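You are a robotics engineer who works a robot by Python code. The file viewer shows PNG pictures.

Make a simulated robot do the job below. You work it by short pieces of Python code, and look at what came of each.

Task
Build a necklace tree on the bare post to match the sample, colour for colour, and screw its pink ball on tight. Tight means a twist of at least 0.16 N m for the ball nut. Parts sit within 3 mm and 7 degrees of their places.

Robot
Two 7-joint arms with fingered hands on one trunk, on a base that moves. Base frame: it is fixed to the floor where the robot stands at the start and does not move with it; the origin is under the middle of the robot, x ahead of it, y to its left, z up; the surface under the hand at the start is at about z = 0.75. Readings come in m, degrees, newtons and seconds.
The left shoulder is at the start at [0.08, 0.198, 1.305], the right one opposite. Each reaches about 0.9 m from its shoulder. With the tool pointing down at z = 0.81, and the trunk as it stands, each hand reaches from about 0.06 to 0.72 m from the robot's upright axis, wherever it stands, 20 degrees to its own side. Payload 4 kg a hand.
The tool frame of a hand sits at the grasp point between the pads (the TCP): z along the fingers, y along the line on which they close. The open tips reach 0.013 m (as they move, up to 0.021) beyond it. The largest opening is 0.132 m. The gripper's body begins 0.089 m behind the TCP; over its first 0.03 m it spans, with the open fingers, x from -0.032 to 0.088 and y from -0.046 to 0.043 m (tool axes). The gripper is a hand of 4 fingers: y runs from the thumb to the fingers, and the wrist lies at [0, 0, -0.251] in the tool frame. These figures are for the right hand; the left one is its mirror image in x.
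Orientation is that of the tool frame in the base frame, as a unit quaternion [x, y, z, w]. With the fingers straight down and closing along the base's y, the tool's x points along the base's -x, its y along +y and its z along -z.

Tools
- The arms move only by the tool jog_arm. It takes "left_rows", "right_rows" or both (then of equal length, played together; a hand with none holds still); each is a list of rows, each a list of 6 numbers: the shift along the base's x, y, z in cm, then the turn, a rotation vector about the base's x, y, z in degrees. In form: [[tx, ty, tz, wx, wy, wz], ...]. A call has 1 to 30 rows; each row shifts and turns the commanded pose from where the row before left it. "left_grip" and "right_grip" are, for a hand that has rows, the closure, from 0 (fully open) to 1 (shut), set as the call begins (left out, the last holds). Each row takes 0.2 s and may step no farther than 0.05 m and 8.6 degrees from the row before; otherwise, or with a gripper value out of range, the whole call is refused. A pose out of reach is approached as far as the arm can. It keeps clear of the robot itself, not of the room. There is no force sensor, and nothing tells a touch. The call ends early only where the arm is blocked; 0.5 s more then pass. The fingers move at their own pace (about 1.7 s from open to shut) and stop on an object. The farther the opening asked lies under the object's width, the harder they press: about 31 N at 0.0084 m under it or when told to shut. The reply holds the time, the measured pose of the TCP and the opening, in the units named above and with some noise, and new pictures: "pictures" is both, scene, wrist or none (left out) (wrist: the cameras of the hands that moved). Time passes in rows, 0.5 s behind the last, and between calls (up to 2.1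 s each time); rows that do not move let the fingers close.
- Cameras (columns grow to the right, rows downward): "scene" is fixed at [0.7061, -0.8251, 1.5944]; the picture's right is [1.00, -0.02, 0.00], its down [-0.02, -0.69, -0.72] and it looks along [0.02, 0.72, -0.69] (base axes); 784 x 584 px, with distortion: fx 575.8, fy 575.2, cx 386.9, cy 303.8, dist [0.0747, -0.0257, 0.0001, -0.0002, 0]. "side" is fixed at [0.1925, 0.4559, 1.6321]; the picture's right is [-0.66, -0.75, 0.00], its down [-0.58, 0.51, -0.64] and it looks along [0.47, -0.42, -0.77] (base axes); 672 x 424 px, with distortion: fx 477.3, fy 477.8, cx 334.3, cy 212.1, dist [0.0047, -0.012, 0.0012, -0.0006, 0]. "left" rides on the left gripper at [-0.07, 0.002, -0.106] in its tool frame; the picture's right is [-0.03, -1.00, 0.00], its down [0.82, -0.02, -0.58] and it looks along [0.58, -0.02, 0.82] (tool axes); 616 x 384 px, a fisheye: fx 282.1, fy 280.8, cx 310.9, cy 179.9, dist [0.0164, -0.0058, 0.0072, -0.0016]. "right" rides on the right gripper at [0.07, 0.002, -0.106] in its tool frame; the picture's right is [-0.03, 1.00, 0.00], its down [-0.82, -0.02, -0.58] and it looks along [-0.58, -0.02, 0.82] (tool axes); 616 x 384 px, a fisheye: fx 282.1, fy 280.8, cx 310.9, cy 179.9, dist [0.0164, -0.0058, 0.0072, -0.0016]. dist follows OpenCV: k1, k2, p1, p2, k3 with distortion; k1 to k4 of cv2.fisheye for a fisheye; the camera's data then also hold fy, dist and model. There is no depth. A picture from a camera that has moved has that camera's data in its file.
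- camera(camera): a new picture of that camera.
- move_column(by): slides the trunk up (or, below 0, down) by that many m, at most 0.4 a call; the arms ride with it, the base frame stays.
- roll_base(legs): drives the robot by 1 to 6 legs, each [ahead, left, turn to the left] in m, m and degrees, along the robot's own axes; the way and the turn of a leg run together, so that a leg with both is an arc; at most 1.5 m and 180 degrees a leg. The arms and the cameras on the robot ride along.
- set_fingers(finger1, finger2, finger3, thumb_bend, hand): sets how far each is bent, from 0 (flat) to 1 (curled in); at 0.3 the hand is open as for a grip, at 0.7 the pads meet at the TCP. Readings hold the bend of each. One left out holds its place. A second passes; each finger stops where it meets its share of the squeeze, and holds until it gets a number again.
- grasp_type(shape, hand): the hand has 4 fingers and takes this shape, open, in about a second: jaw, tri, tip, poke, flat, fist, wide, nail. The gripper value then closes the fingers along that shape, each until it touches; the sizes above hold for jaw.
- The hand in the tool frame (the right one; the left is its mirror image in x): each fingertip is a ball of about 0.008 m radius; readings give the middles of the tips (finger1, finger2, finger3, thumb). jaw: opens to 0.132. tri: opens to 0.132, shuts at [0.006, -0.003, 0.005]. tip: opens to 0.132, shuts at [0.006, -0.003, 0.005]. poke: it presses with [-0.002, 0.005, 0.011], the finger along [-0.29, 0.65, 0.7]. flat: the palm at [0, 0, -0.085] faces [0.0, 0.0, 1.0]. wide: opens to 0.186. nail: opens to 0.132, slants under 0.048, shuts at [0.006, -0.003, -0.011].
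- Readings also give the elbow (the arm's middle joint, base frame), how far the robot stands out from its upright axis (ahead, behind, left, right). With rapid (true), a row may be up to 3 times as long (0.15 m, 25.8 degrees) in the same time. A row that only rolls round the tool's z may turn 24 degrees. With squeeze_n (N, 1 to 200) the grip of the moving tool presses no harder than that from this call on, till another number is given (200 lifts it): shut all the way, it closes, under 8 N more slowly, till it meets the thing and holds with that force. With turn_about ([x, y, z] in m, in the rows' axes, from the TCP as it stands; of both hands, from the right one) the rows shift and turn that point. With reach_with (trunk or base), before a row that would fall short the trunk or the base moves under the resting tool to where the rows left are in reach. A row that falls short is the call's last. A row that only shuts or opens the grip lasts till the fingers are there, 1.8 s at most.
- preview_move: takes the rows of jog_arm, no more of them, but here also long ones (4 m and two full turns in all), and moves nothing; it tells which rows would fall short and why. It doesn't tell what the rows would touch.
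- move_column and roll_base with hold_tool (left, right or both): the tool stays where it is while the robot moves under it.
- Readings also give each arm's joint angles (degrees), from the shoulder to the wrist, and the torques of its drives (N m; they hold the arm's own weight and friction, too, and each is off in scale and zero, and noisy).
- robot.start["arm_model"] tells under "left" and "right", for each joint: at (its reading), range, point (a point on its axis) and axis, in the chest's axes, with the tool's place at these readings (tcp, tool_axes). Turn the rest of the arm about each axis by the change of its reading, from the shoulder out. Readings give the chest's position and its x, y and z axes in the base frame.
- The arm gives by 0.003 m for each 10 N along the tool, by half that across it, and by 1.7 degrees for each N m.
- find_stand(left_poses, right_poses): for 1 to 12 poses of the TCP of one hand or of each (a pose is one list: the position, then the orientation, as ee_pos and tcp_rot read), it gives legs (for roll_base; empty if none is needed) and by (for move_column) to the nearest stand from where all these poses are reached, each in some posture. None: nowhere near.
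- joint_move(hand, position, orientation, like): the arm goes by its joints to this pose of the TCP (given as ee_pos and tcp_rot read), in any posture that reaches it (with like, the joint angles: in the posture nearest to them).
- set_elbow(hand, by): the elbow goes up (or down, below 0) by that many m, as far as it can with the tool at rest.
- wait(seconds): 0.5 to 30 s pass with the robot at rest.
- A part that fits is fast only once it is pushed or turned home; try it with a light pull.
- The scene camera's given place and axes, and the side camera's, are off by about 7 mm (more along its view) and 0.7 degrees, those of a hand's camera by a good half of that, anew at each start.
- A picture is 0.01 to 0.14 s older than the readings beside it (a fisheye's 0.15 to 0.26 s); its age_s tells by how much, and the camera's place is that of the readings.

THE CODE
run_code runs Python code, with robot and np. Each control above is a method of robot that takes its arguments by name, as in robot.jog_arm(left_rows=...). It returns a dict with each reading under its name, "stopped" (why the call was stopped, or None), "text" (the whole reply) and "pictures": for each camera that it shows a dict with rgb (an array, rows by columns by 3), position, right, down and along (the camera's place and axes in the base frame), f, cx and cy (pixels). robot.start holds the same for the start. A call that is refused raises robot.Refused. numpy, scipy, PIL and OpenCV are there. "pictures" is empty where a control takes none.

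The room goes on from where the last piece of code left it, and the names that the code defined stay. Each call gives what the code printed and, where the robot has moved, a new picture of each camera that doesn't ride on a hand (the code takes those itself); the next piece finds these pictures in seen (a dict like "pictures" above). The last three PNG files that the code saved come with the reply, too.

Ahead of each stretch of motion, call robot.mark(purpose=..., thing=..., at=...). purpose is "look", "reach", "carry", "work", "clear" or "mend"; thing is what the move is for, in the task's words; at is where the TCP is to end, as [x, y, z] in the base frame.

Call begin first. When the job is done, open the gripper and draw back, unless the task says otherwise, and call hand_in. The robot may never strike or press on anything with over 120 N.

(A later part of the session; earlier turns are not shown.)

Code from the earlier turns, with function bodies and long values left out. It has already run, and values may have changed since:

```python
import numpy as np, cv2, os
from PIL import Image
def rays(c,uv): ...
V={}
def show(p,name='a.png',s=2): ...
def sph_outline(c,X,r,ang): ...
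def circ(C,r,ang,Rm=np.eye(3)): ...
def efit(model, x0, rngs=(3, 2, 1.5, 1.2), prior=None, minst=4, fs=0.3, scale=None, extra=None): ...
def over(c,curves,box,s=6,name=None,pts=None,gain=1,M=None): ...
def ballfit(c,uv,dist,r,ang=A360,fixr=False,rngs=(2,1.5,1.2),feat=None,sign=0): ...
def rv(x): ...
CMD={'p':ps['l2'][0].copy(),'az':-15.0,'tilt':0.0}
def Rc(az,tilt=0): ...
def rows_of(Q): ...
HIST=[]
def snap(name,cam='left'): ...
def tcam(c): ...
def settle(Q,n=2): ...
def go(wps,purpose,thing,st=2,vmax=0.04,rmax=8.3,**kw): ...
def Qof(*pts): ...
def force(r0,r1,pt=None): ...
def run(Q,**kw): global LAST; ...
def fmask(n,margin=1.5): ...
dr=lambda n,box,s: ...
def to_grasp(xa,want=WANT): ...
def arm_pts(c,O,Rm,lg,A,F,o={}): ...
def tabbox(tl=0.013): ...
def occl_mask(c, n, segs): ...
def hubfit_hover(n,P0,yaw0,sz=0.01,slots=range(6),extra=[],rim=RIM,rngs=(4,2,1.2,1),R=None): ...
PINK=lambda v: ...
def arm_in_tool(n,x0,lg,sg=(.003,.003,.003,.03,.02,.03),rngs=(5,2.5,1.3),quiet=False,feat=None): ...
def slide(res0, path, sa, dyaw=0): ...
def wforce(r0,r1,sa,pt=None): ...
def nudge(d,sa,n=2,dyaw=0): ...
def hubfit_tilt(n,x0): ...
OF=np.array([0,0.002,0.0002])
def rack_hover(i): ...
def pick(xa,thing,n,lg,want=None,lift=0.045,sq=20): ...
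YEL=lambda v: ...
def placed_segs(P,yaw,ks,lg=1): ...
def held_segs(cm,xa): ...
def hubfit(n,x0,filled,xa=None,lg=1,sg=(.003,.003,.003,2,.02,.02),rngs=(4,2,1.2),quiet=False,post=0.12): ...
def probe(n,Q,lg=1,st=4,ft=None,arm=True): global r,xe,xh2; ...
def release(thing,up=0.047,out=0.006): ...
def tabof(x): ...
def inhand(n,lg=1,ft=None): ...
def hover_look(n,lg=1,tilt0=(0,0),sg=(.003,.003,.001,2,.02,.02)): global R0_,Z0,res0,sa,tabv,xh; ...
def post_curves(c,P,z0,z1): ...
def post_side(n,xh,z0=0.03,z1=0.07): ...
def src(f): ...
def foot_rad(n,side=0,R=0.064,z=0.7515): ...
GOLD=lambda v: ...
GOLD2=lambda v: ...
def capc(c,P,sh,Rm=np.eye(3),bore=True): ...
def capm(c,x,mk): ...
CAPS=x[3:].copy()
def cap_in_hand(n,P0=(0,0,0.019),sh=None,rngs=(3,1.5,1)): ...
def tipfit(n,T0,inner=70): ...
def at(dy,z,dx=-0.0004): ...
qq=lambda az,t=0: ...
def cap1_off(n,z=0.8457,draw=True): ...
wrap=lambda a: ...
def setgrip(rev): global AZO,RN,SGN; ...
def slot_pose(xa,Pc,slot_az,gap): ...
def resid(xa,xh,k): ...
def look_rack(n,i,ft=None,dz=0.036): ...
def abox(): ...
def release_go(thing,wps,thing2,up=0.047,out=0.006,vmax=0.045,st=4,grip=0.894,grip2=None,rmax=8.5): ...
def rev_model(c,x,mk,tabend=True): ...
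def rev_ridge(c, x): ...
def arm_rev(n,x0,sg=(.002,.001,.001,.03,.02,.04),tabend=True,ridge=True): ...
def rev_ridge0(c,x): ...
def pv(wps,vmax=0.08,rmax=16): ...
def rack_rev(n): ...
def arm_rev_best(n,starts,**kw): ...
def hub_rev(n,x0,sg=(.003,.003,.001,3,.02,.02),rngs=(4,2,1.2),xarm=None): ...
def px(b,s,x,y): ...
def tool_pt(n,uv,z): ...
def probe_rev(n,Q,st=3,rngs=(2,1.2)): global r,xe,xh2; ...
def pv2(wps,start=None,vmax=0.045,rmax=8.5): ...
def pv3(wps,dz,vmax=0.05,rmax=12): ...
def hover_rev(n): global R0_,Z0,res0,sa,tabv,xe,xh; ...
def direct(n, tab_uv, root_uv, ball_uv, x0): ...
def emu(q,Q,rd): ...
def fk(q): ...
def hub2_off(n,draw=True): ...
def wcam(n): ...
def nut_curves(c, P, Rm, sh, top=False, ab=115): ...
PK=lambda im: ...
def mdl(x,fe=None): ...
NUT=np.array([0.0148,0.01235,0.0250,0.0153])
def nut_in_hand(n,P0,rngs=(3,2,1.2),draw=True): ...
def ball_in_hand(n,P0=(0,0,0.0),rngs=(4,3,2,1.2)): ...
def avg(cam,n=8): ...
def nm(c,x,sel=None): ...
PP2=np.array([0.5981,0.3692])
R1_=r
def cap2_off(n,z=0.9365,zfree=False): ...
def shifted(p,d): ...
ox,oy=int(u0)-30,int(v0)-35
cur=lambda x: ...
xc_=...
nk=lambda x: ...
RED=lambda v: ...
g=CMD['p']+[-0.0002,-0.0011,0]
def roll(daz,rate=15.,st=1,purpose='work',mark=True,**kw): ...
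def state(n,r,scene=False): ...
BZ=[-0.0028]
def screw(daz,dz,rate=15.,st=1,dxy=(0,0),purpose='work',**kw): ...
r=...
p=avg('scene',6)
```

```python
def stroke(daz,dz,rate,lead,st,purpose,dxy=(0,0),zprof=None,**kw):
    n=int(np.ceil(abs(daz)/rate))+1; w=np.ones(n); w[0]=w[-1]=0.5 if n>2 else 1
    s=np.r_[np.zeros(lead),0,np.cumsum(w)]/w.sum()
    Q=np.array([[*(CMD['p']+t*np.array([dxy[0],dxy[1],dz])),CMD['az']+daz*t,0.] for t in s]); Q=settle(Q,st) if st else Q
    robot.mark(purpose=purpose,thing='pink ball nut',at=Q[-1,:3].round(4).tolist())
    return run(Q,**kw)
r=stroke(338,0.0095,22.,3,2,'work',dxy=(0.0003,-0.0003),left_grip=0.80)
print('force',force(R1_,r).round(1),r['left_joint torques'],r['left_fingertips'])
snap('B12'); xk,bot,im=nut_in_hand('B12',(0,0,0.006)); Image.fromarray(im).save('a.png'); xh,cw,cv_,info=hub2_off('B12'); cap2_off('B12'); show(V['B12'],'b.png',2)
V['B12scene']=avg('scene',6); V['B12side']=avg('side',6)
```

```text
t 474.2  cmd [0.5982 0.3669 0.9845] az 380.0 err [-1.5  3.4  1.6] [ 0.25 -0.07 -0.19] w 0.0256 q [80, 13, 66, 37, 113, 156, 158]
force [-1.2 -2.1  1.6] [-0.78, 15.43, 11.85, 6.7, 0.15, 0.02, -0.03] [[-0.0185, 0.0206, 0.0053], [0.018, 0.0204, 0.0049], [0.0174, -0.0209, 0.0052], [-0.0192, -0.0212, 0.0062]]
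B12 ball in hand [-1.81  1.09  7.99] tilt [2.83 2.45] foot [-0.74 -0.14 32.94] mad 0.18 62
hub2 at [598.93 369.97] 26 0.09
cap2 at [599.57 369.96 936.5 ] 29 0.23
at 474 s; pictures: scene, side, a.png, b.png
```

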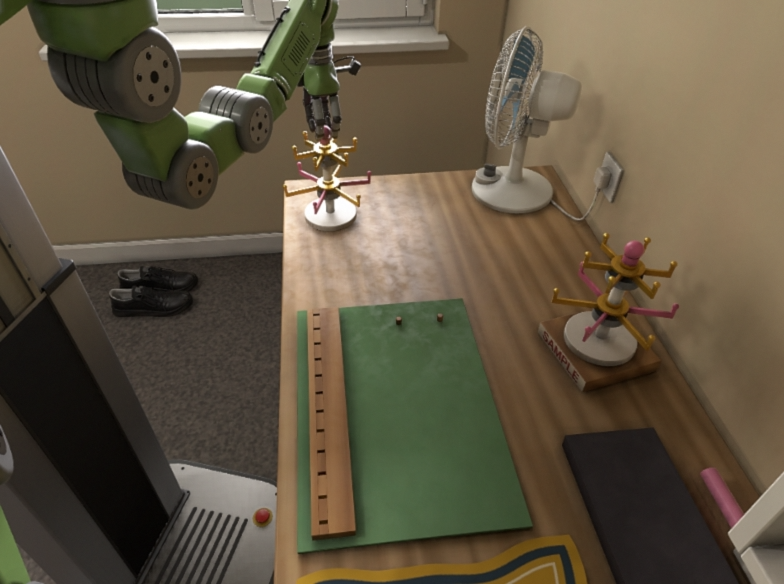

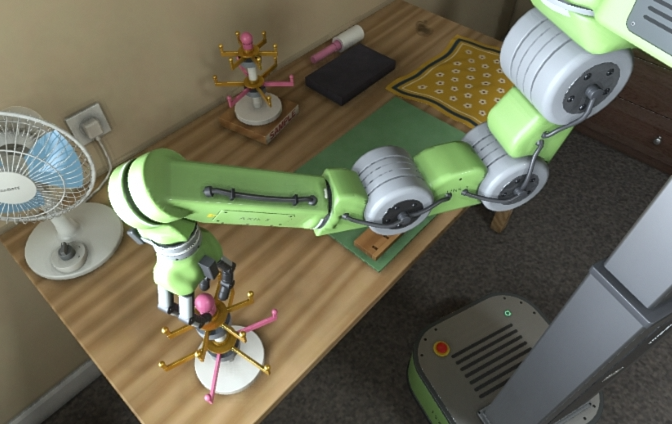

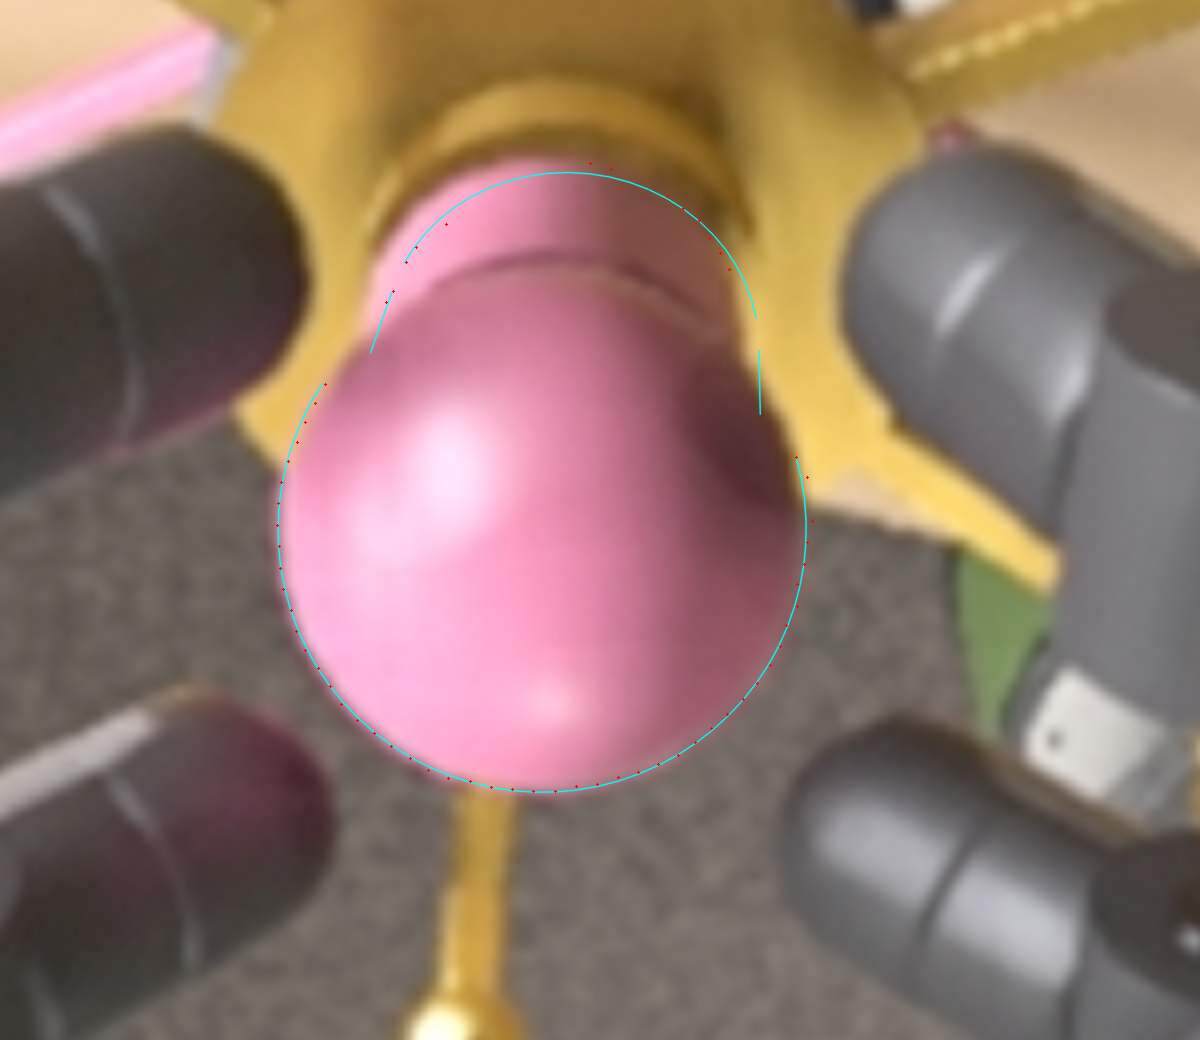

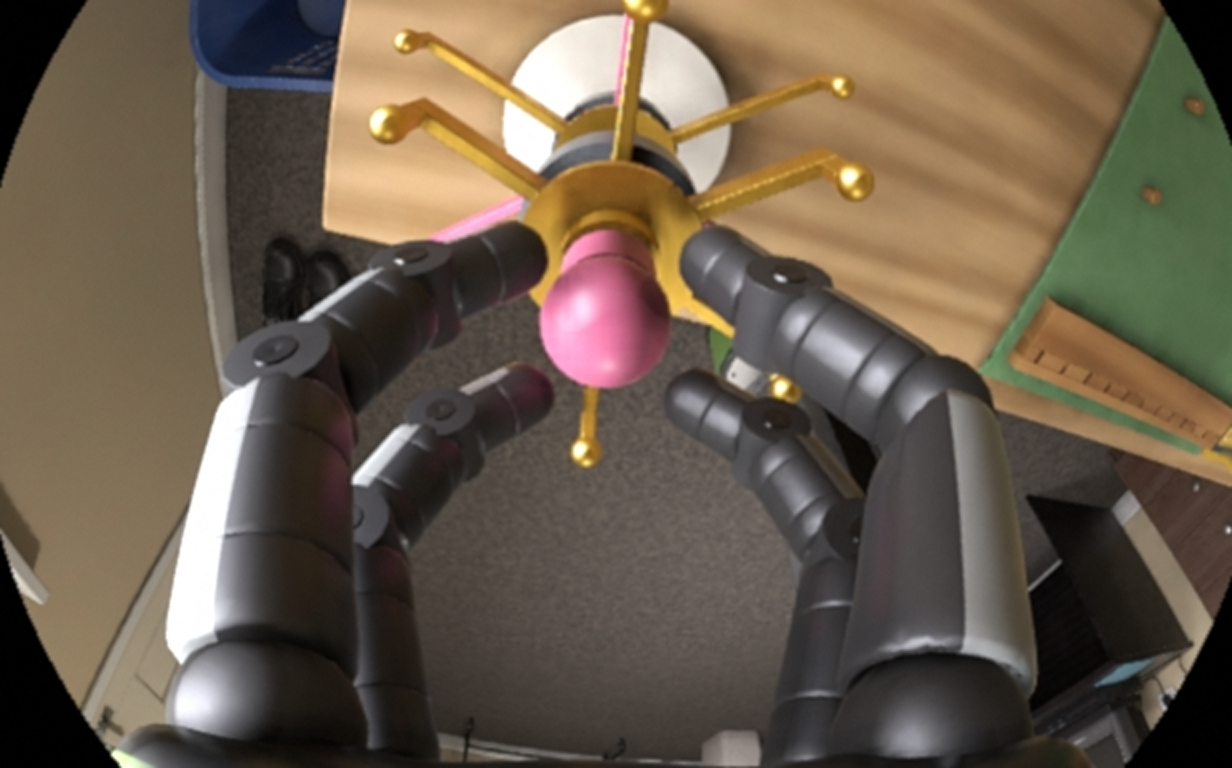

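```python
MAG=lambda v:(v[...,0]+v[...,2]-2*v[...,1]+ (v[...,2]-v[...,1]))*0.8
def nutcap(n,x0=None,rngs=(4,2.5,1.5,1.2),free_tilt=False):
    c=tcam(V[n]); mk=fmask(n,margin=2); F=np.diag([1,-1,-1.])
    def m(x):
        P=x[:3]; Rm=rv([x[6],x[7],0])@F; ks=nut_curves(c,P,Rm,NUT,top=False); Cb=np.r_[x[3:5],x[5]]; d=F.T@(c['position']-Cb); a=np.arctan2(d[1],d[0]); A=lambda lo,hi,k:a+np.radians(np.linspace(lo,hi,k))
        out=[(c,k,{'mask':mk}) for k in ks]
        out+=[(c,circ(Cb-[0,0,CAPS[1]],CAPS[0],A(-100,100,40),F),{'mask':mk,'k':0.6}),(c,circ(Cb-[0,0,CAPS[3]],CAPS[2],A(-70,70,24),F),{'mask':mk,'k':0.5})]
        return out
    if x0 is None: x0=np.array([-0.001,0.001,0.008,-0.001,0.001,0.050,0,0])
    s=0.05 if free_tilt else 0.005
    x,info=efit(m,x0,rngs=rngs,prior=(np.r_[x0[:6],0,0],np.array([.003,.003,.004,.003,.003,.004,s,s])),extra=lambda y:(y[:2]-y[3:5])/0.0005,scale=[1e-3]*6+[.02]*2,minst=2)
    print(n,'ball',(x[:3]*1e3).round(2),'cap',(x[3:6]*1e3).round(2),'tilt',np.degrees(x[6:]).round(1),'gap %.2f'%((x[5]-CAPS[3]-x[2]-NUT[2])*1e3),'mad %.2f'%info['mad'],info['n'])
    return x,over(c,[k for _,k,_ in m(x)],(245,70,365,205),8,M=info['M'],gain=1.2)
xn1,im=nutcap('B12'); Image.fromarray(im).save('a.png'); nutcap('B12',xn1,free_tilt=True)
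def sidez(p,draw=False):
    P0=p['position']+rays(p,np.array([[204.5,302.]]))[0]*0.78
    x,P,info=ballfit(p,(204.5,302.),0.78,0.0148,fixr=True,feat=MAG); return x,P,info
ims=[over(V[k],[],(185,280,235,335),12,gain=1.2) for k in ('B8side','B11side','B12side')]
Image.fromarray(np.hstack(ims)).save('b.png')
ims=[over(V[k],cur(xc_),(ox+10,oy+8,ox+48,oy+56),14,gain=1.3) for k in ('B9scene','B10scene','B12scene')]
Image.fromarray(np.hstack(ims)).save('c.png')
```

```text
B12 ball [-1.65  1.01  8.15] cap [-0.29  0.72 50.05] tilt [-0.  -0.3] gap 5.33 mad 0.12 126
B12 ball [-1.39  1.03  8.45] cap [-0.25  0.72 50.18] tilt [ 0.1 -0.9] gap 5.15 mad 0.14 126
at 474 s; pictures: a.png, b.png, c.png
```

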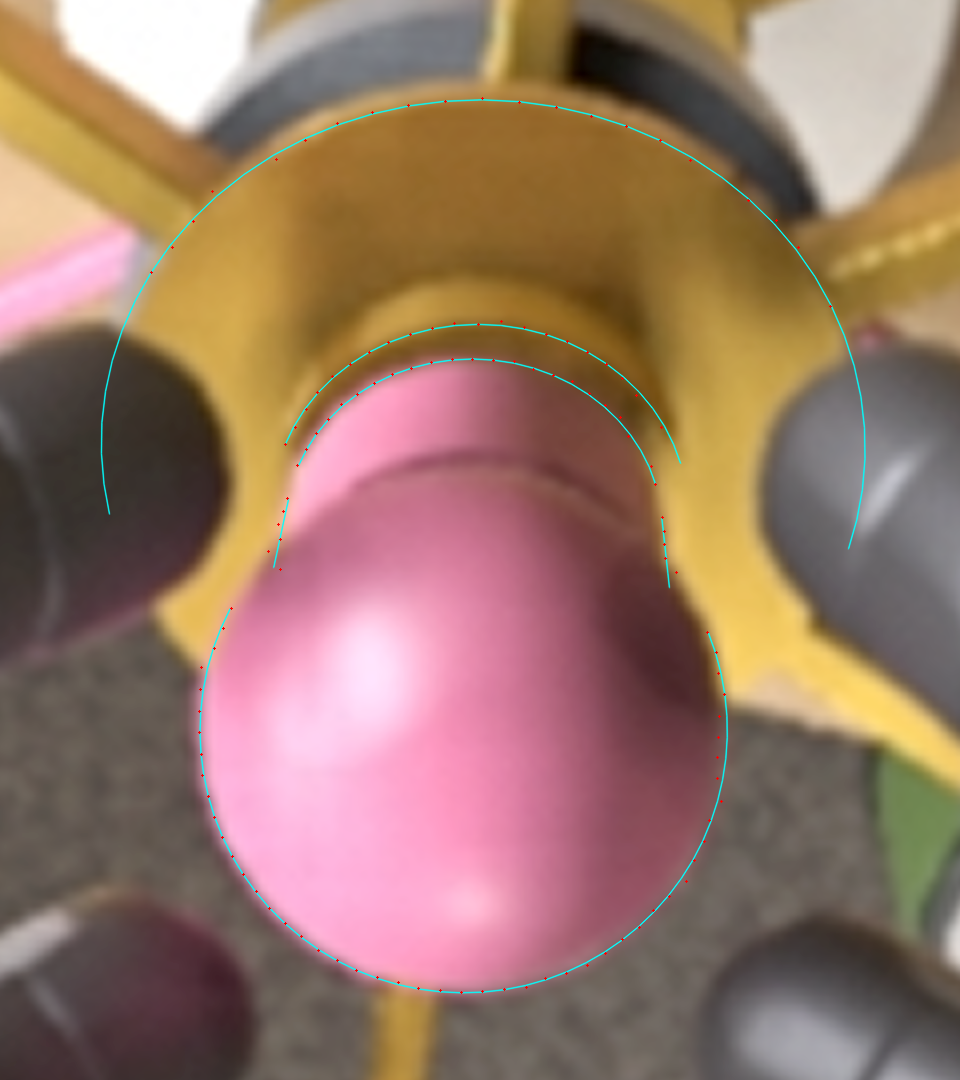

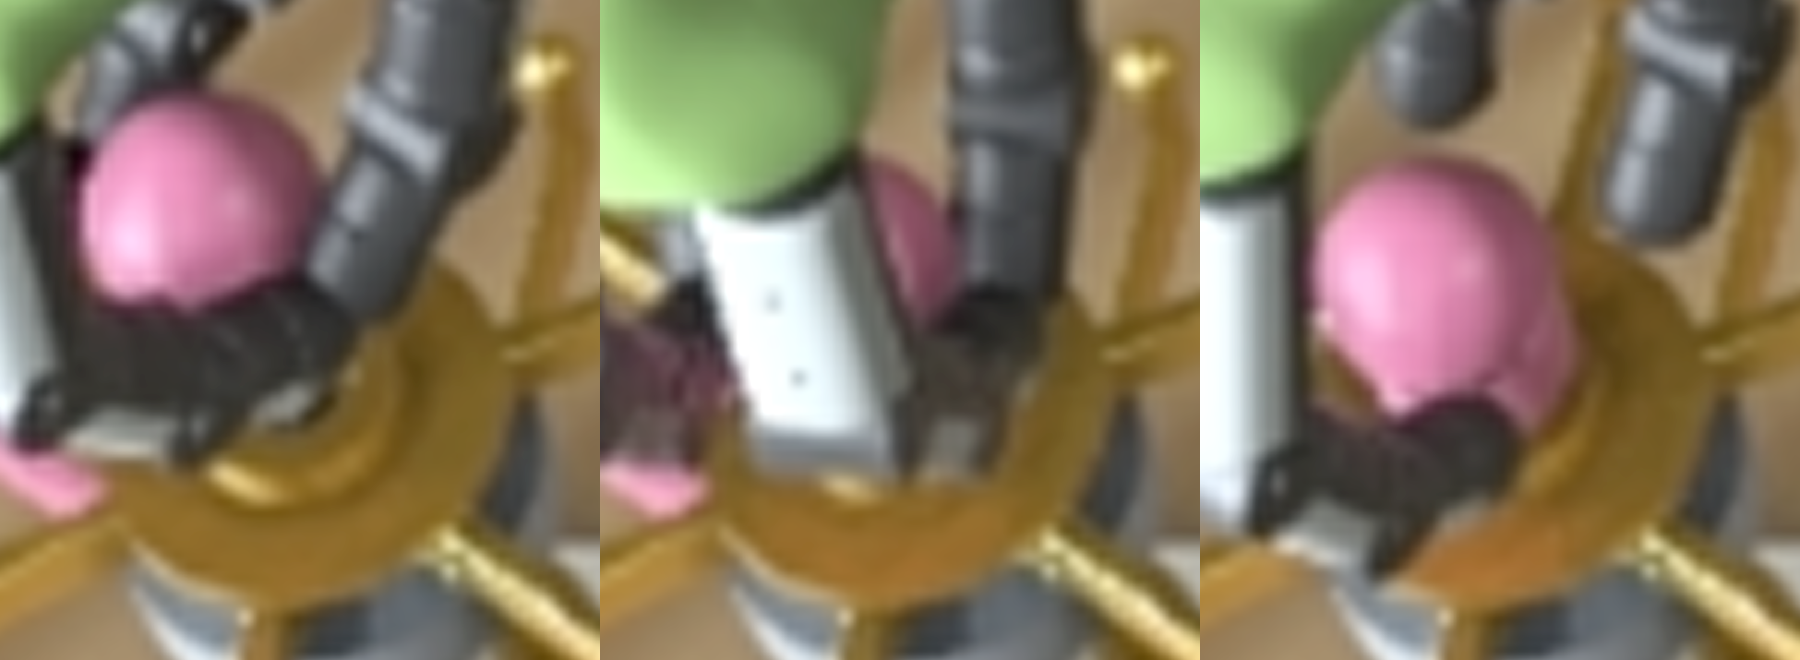

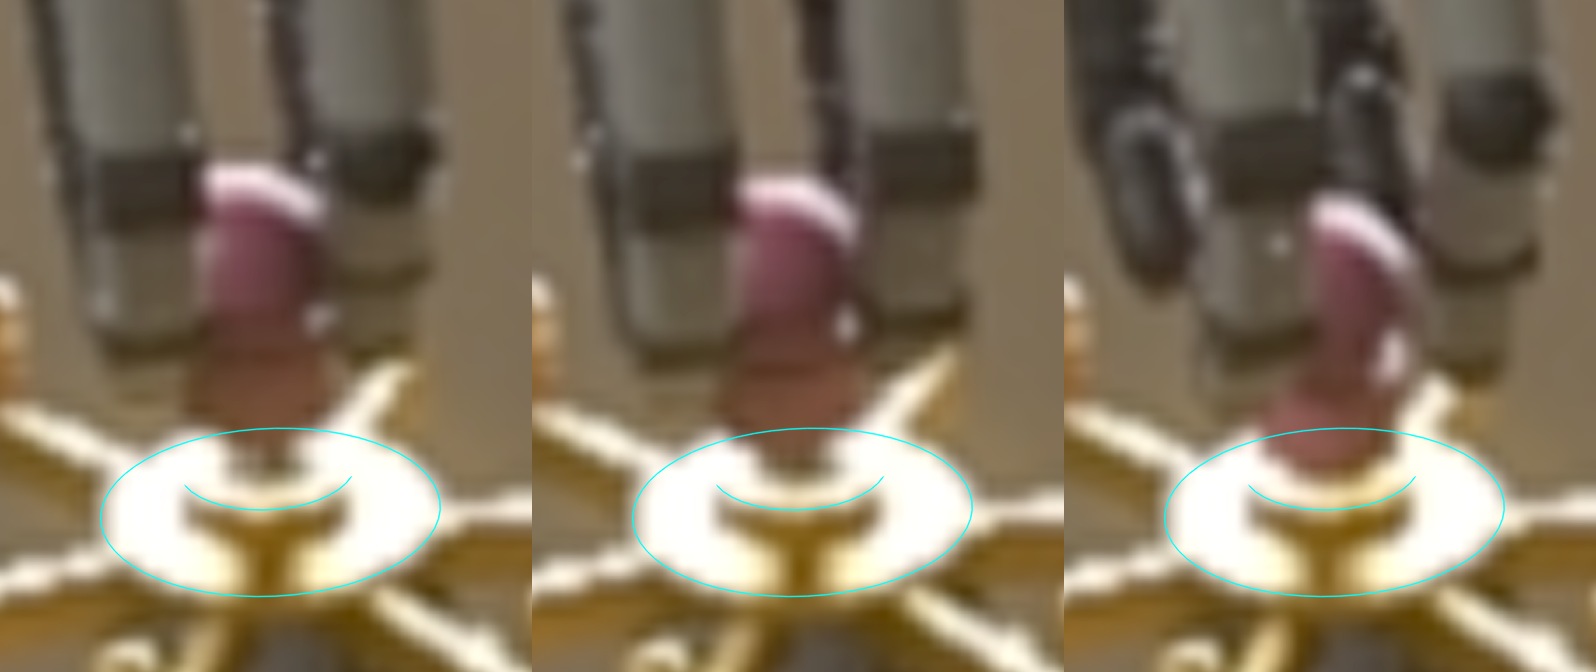

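```python
R2_=r
g=CMD['p']+Rc(380)@[-0.001,0.0009,0.0012]
robot.mark(purpose='work',thing='pink ball nut',at=g.round(4).tolist())
r=run(Qof(g,g,g,g),left_grip=1.0,squeeze_n=10)
def state(n,r,ref):
    print('force',force(ref,r).round(1),'t7 %.2f'%r['left_joint torques'][6],'tips y',(np.array(r['left_fingertips'])[:,1]*1e3).round(1))
    snap(n); xq,z0,im=ball_in_hand(n,P0=(0,0,BZ[0])); BZ[0]=z0[2]
    print('ball z (cmd) %.2f  (read) %.2f'%((CMD['p'][2]+OF[2]-z0[2])*1e3,(r['left_ee_pos'][2]-z0[2])*1e3)); return im
BZ=[0.007]; im1=state('B13',r,R2_)
r=stroke(-188,-0.0012,16.,0,2,'work')
im2=state('B14',r,HIST[-5][1]); Image.fromarray(np.hstack([im1,im2])).resize((1600,693)).save('a.png'); show(V['B14'],'b.png',2)
V['B14scene']=avg('scene',6)
ims=[over(V[k],cur(xc_),(ox+10,oy+8,ox+48,oy+56),14,gain=1.3) for k in ('B10scene','B12scene','B14scene')]
Image.fromarray(np.hstack(ims)).save('c.png')
```

```text
t 475.5  cmd [0.5989 0.3681 0.9833] az 380.0 err [-2.4  3.2  1.7] [ 0.11  0.02 -0.3 ] w 0.0046 q [80, 13, 65, 37, 113, 156, 158]
force [ 0.2 -0.3  0.6] t7 0.08 tips y [ 12.1   8.3  -8.8 -10.9]
B13 ball [-0.97 -0.1   7.82] on axis [-0.2  -0.09  9.05] mad 0.15 34
ball z (cmd) 974.45  (read) 975.95
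t 478.8  cmd [0.5989 0.3681 0.9821] az 192.0 err [-0.3  3.   3.9] [-0.38  0.31 -0.07] w 0.0 q [80, 13, 80, 14, 128, 137, -15]
force [ 2.5 -1.4  7.2] t7 0.00 tips y [ 7.4  3.8 -6.6 -4.2]
B14 ball [ 4.11 -1.04 15.71] on axis [-0.2  -1.04  8.77] mad 0.11 25
ball z (cmd) 973.53  (read) 977.23
at 479 s; pictures: scene, side, a.png, b.png, c.png
```

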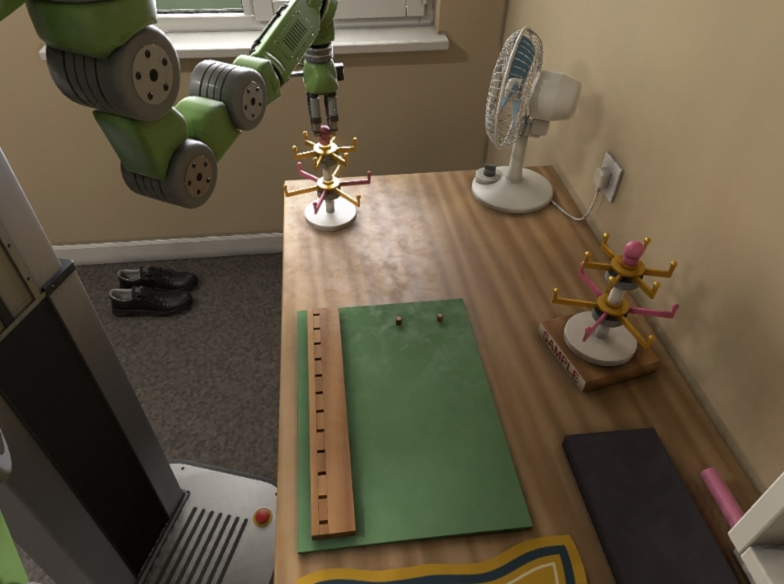

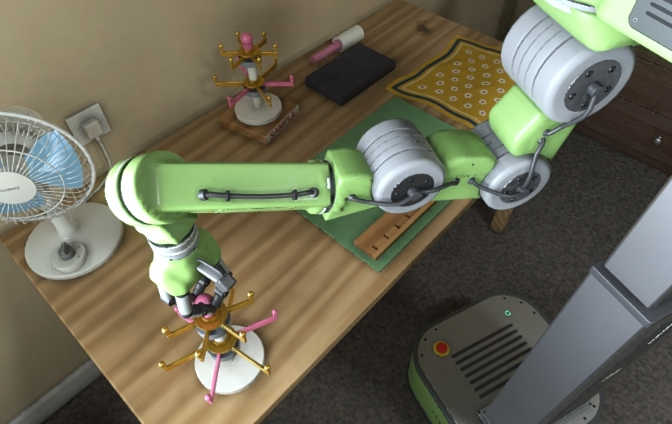

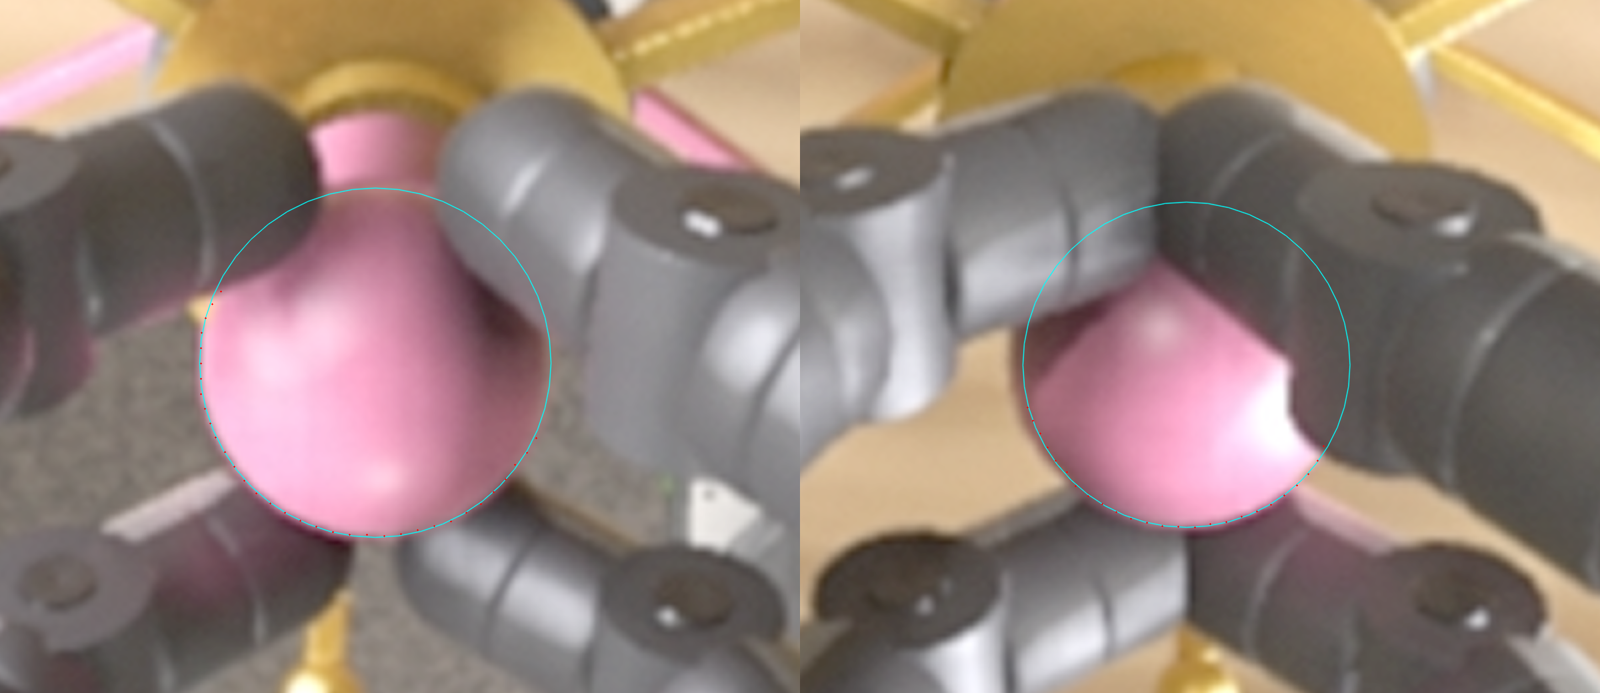

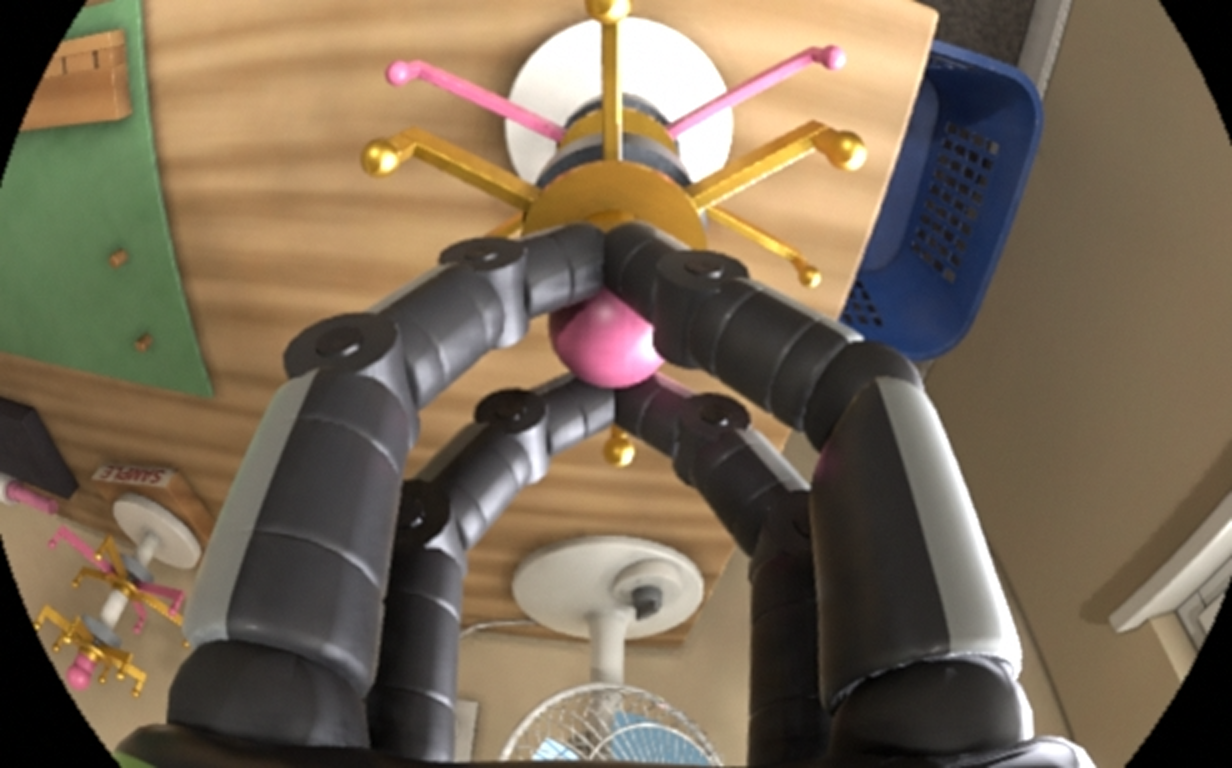

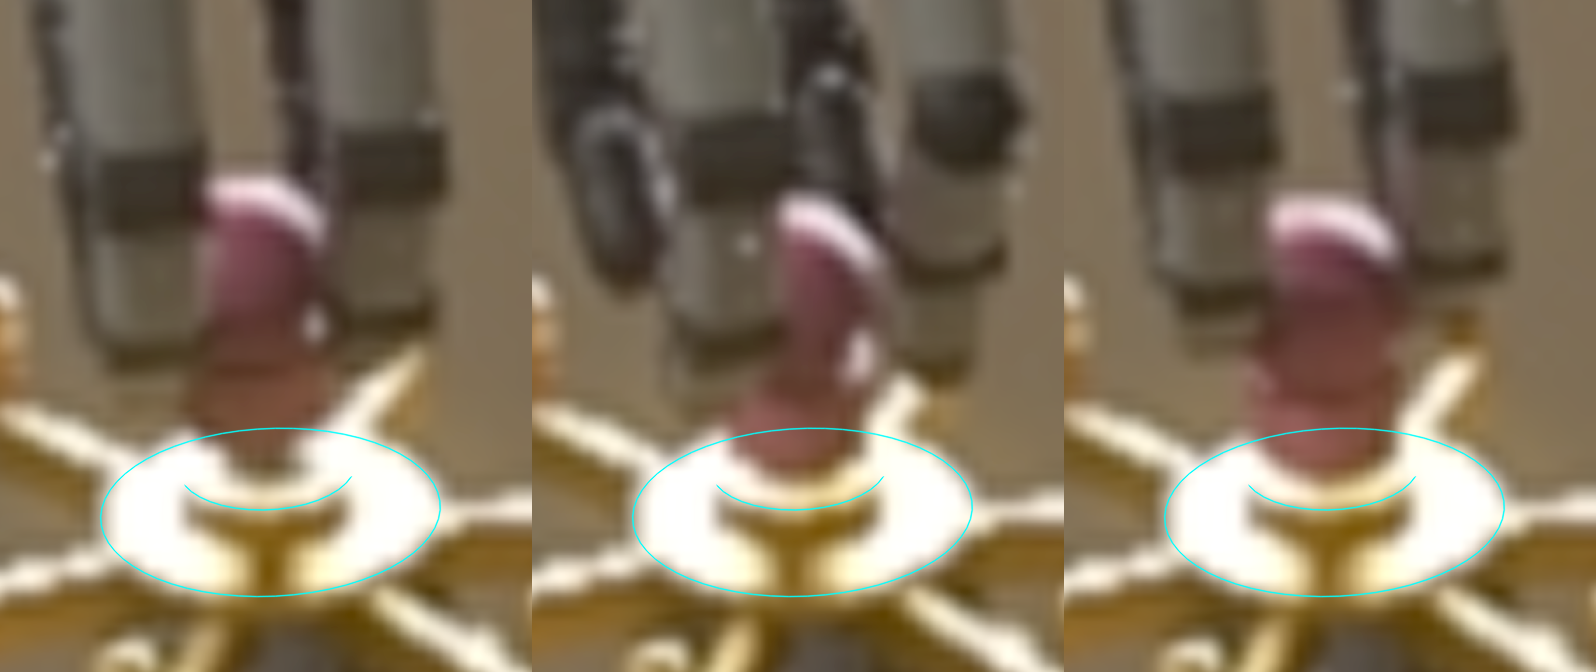

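```python
r=stroke(-152,-0.0006,20.,0,0,'work')
print('t7',r['left_joint torques'],'tips y',(np.array(r['left_fingertips'])[:,1]*1e3).round(1))
r=stroke(340,-0.0012,23.,3,2,'work',left_grip=0.82)
print('force',force(R2_,r).round(1),r['left_joint torques'])
snap('B15'); xn2,im=nutcap('B15',xn1+np.array([.001,-.001,-.002,.001,-.001,-.004,0,0])); Image.fromarray(im).save('a.png')
V['B15scene']=avg('scene',6); V['B15side']=avg('side',6)
ims=[over(V[k],cur(xc_),(ox+10,oy+8,ox+48,oy+56),14,gain=1.3) for k in ('B12scene','B14scene','B15scene')]
Image.fromarray(np.hstack(ims)).save('c.png')
```

```text
t 480.9  cmd [0.5989 0.3681 0.9815] az 40.0 err [-1.5  1.5  4.3] [ 0.59 -0.27 -0.23] w 0.0 q [80, 11, 82, 15, 129, 136, -166]
t7 [-0.74, 12.84, 8.48, 5.02, 0.49, 0.29, 0.0] tips y [ 7.4  3.8 -6.6 -4.2]
t 485.8  cmd [0.5989 0.3681 0.9803] az 380.0 err [-1.7  3.8  1. ] [0.09 0.13 0.04] w 0.0235 q [80, 14, 60, 42, 111, 158, 156]
force [ 1.3  2.1 -1.5] [-0.49, 15.93, 11.9, 6.41, 0.1, 0.18, 0.01]
B15 ball [-0.31 -0.97  4.91] cap [-1.71 -0.8  39.14] tilt [ 0.2 -0. ] gap -2.34 mad 0.14 105
at 486 s; pictures: scene, side, a.png, c.png
```

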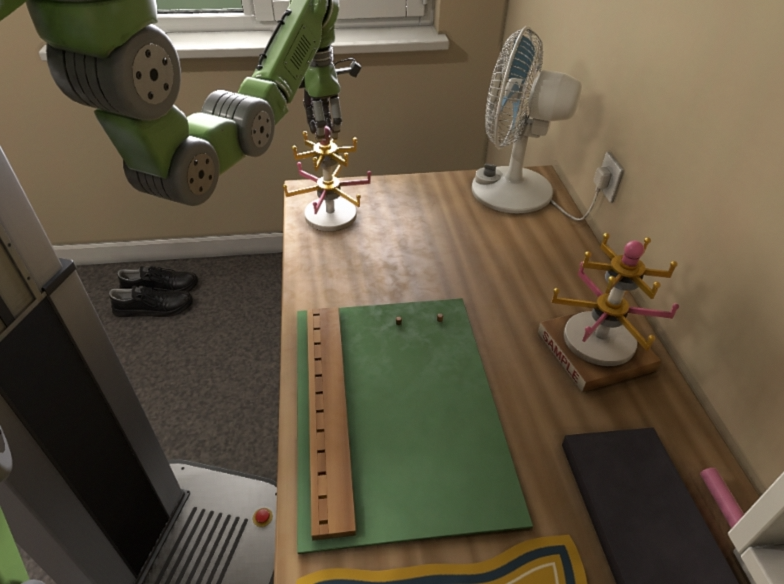

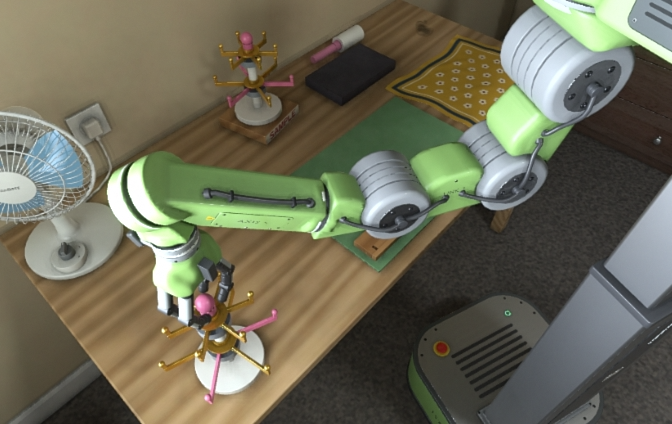

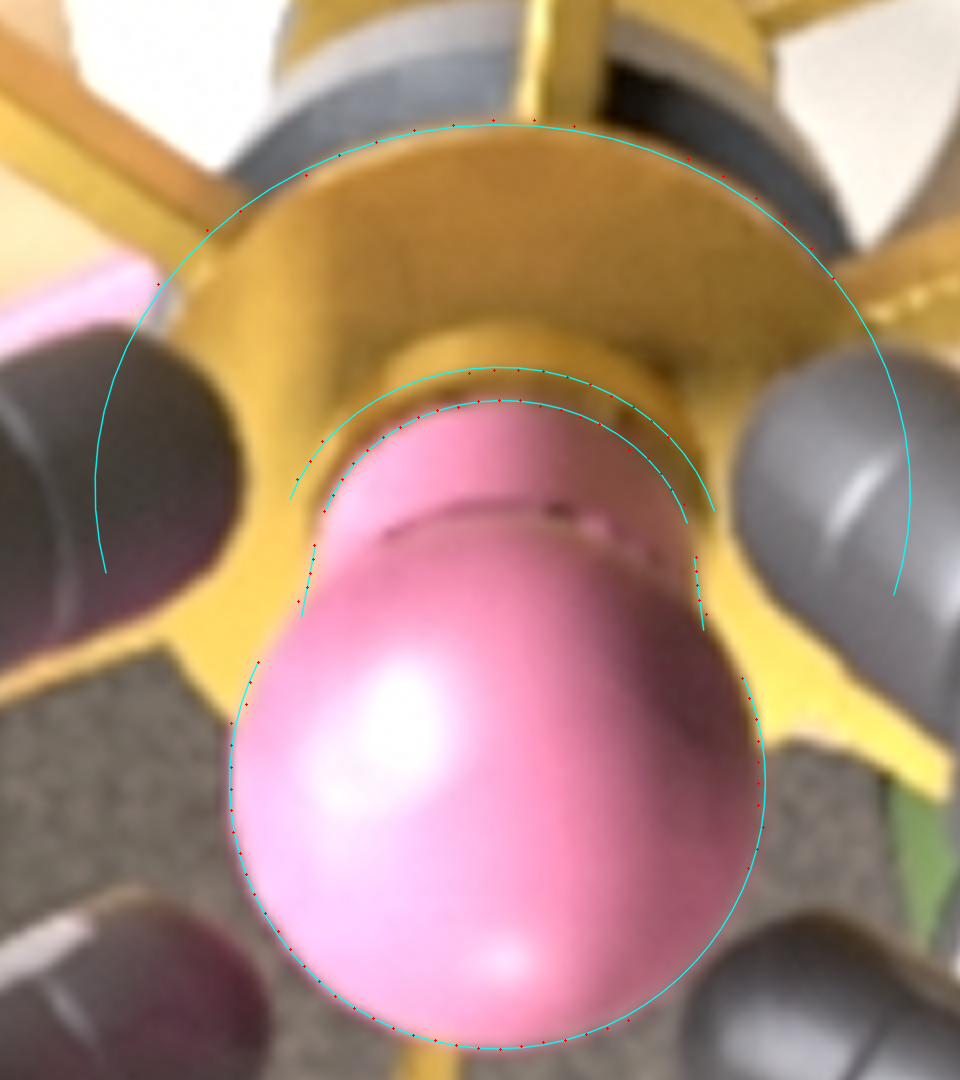

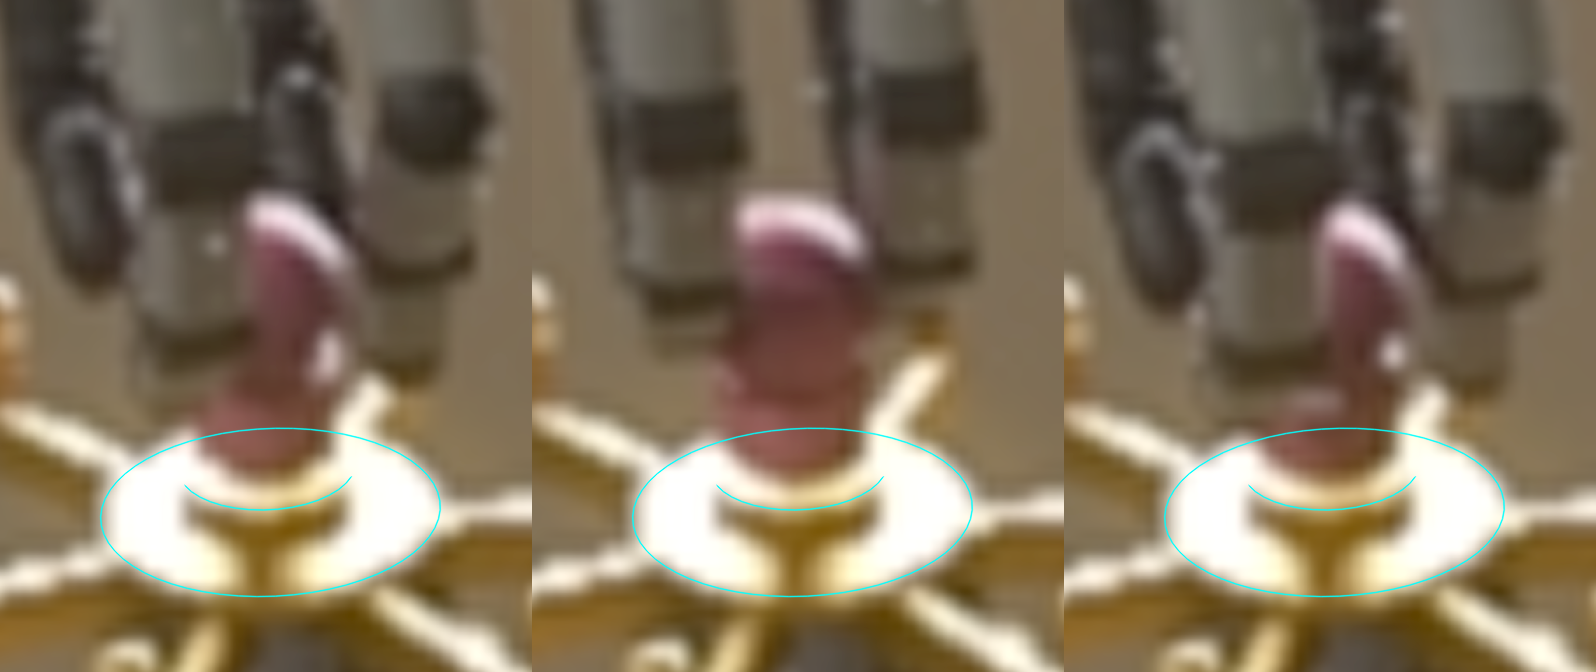

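```python
Pb0=np.array([*PP2,0.976]); ps=V['B12side']; Db=np.linalg.norm(Pb0-ps['position'])
AS=np.radians(np.linspace(200,340,40))
xs1,Ps1,inf=ballfit(ps,(204.5,303.),Db,0.0148,ang=AS,fixr=True); print(xs1,inf['mad'],inf['n'])
def side_drop(p,draw=False):
    x,info=efit(lambda x:[(p,sph_outline(p,Ps1+[0,0,x[0]]+x[1]*lat,0.0148,AS),{})],[0,0],rngs=(2.5,1.5,1.2),scale=[1e-3]*2)
    print('side: dz %.2f lat %.2f mad %.2f'%(x[0]*1e3,x[1]*1e3,info['mad']),info['n'])
    return over(p,[sph_outline(p,Ps1+[0,0,x[0]]+x[1]*lat,0.0148,AS)],(185,280,235,335),12,gain=1.2,M=info['M'])
d=ps['position']-Ps1; lat=np.cross([0,0,1],d); lat/=np.linalg.norm(lat)
Image.fromarray(np.hstack([side_drop(V[k]) for k in ('B12side','B15side')])).save('b.png')
xn2,im=nutcap('B15',np.array([-0.0003,-0.001,0.005,0.001,-0.001,0.0458,0,0]),rngs=(1.5,1.2,1.2)); Image.fromarray(im).save('a.png')
```

```text
[204.2848 302.1891   0.0148] 0.08223648406627787 37
side: dz 0.00 lat -0.00 mad 0.08 37
side: dz -1.34 lat -0.13 mad 0.10 39
B15 ball [-0.03 -0.95  5.24] cap [ 1.22 -1.39 45.67] tilt [ 0.2 -0.3] gap 3.85 mad 0.12 113
at 486 s; pictures: b.png, a.png
```

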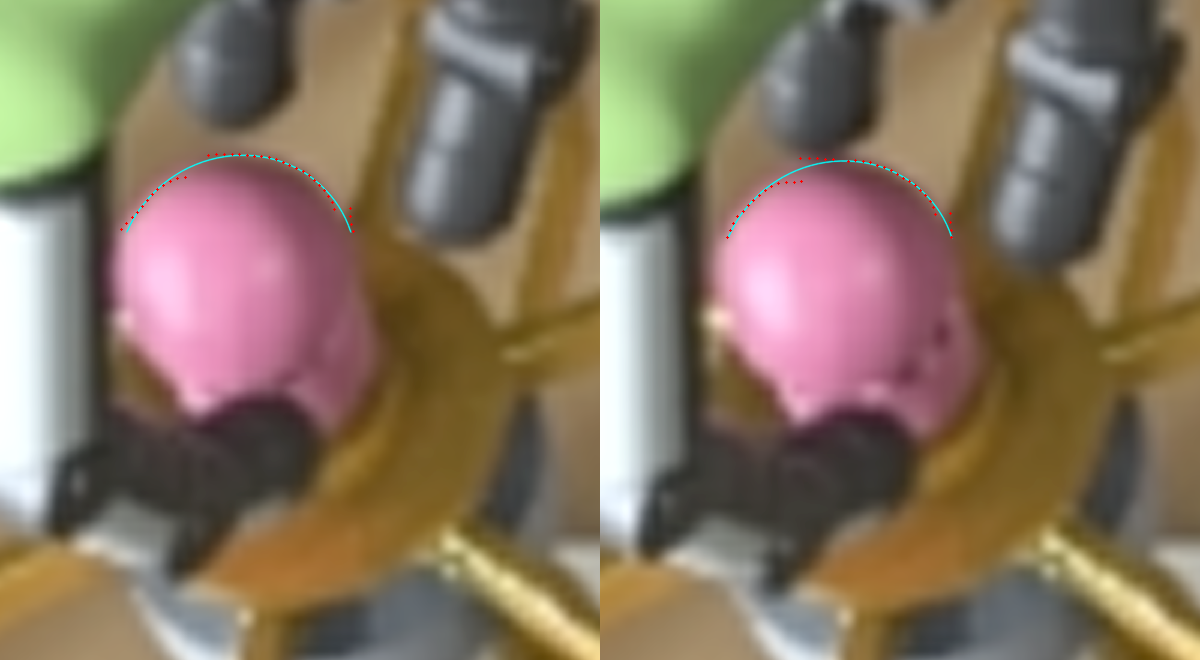

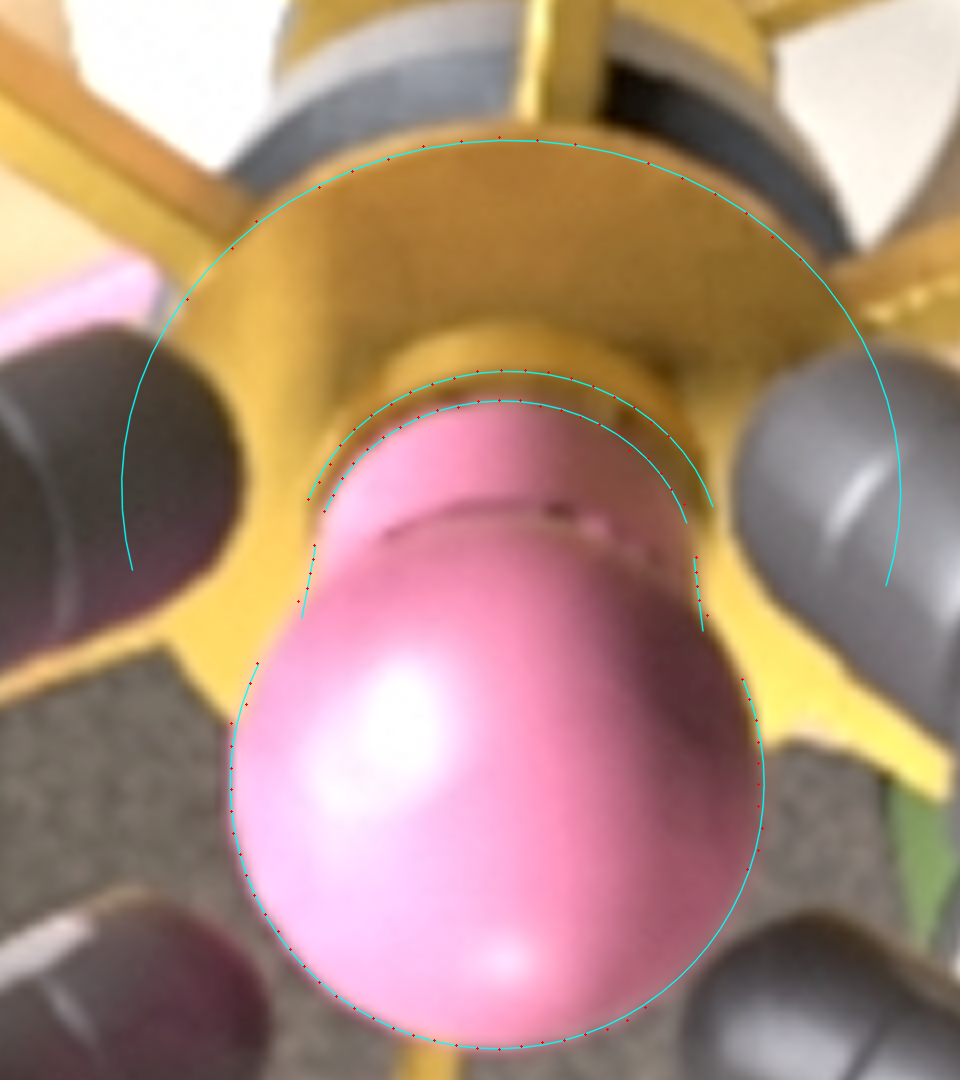

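```python
def turn_in(daz,shift,dz,rate=20.,sq=10,st=1,lead=4):
    g=CMD['p']+np.asarray(shift)
    n=int(np.ceil(abs(daz)/rate))+1; w=np.ones(n); w[0]=w[-1]=0.5
    s=np.r_[np.zeros(lead),np.cumsum(w)]/w.sum()
    Q=np.array([[*CMD['p'],CMD['az'],0.]]+[[*(g+[0,0,dz*t]),CMD['az']+daz*t,0.] for t in s]); Q=settle(Q,st) if st else Q
    robot.mark(purpose='work',thing='pink ball nut',at=Q[-1,:3].round(4).tolist())
    r=run(Q,left_grip=1.0,squeeze_n=sq)
    print('torques',r['left_joint torques'],'tips y',(np.array(r['left_fingertips'])[:,1]*1e3).round(1)); return r
r=turn_in(-340,np.r_[(Rc(380)@[0,-0.0007,0])[:2],0.002],-0.0013)
snap('B16'); show(V['B16'],'b.png',2)
```

```text
t 490.7  cmd [0.5991 0.3674 0.981 ] az 40.0 err [0.2 3.4 3.9] [ 0.58  0.09 -0.38] w 0.0 q [80, 11, 82, 13, 129, 135, -166]
torques [-1.22, 12.39, 8.87, 5.71, 0.38, 0.34, 0.08] tips y [ 6.7  4.4 -6.1 -3.5]
at 491 s; pictures: scene, side, b.png
```

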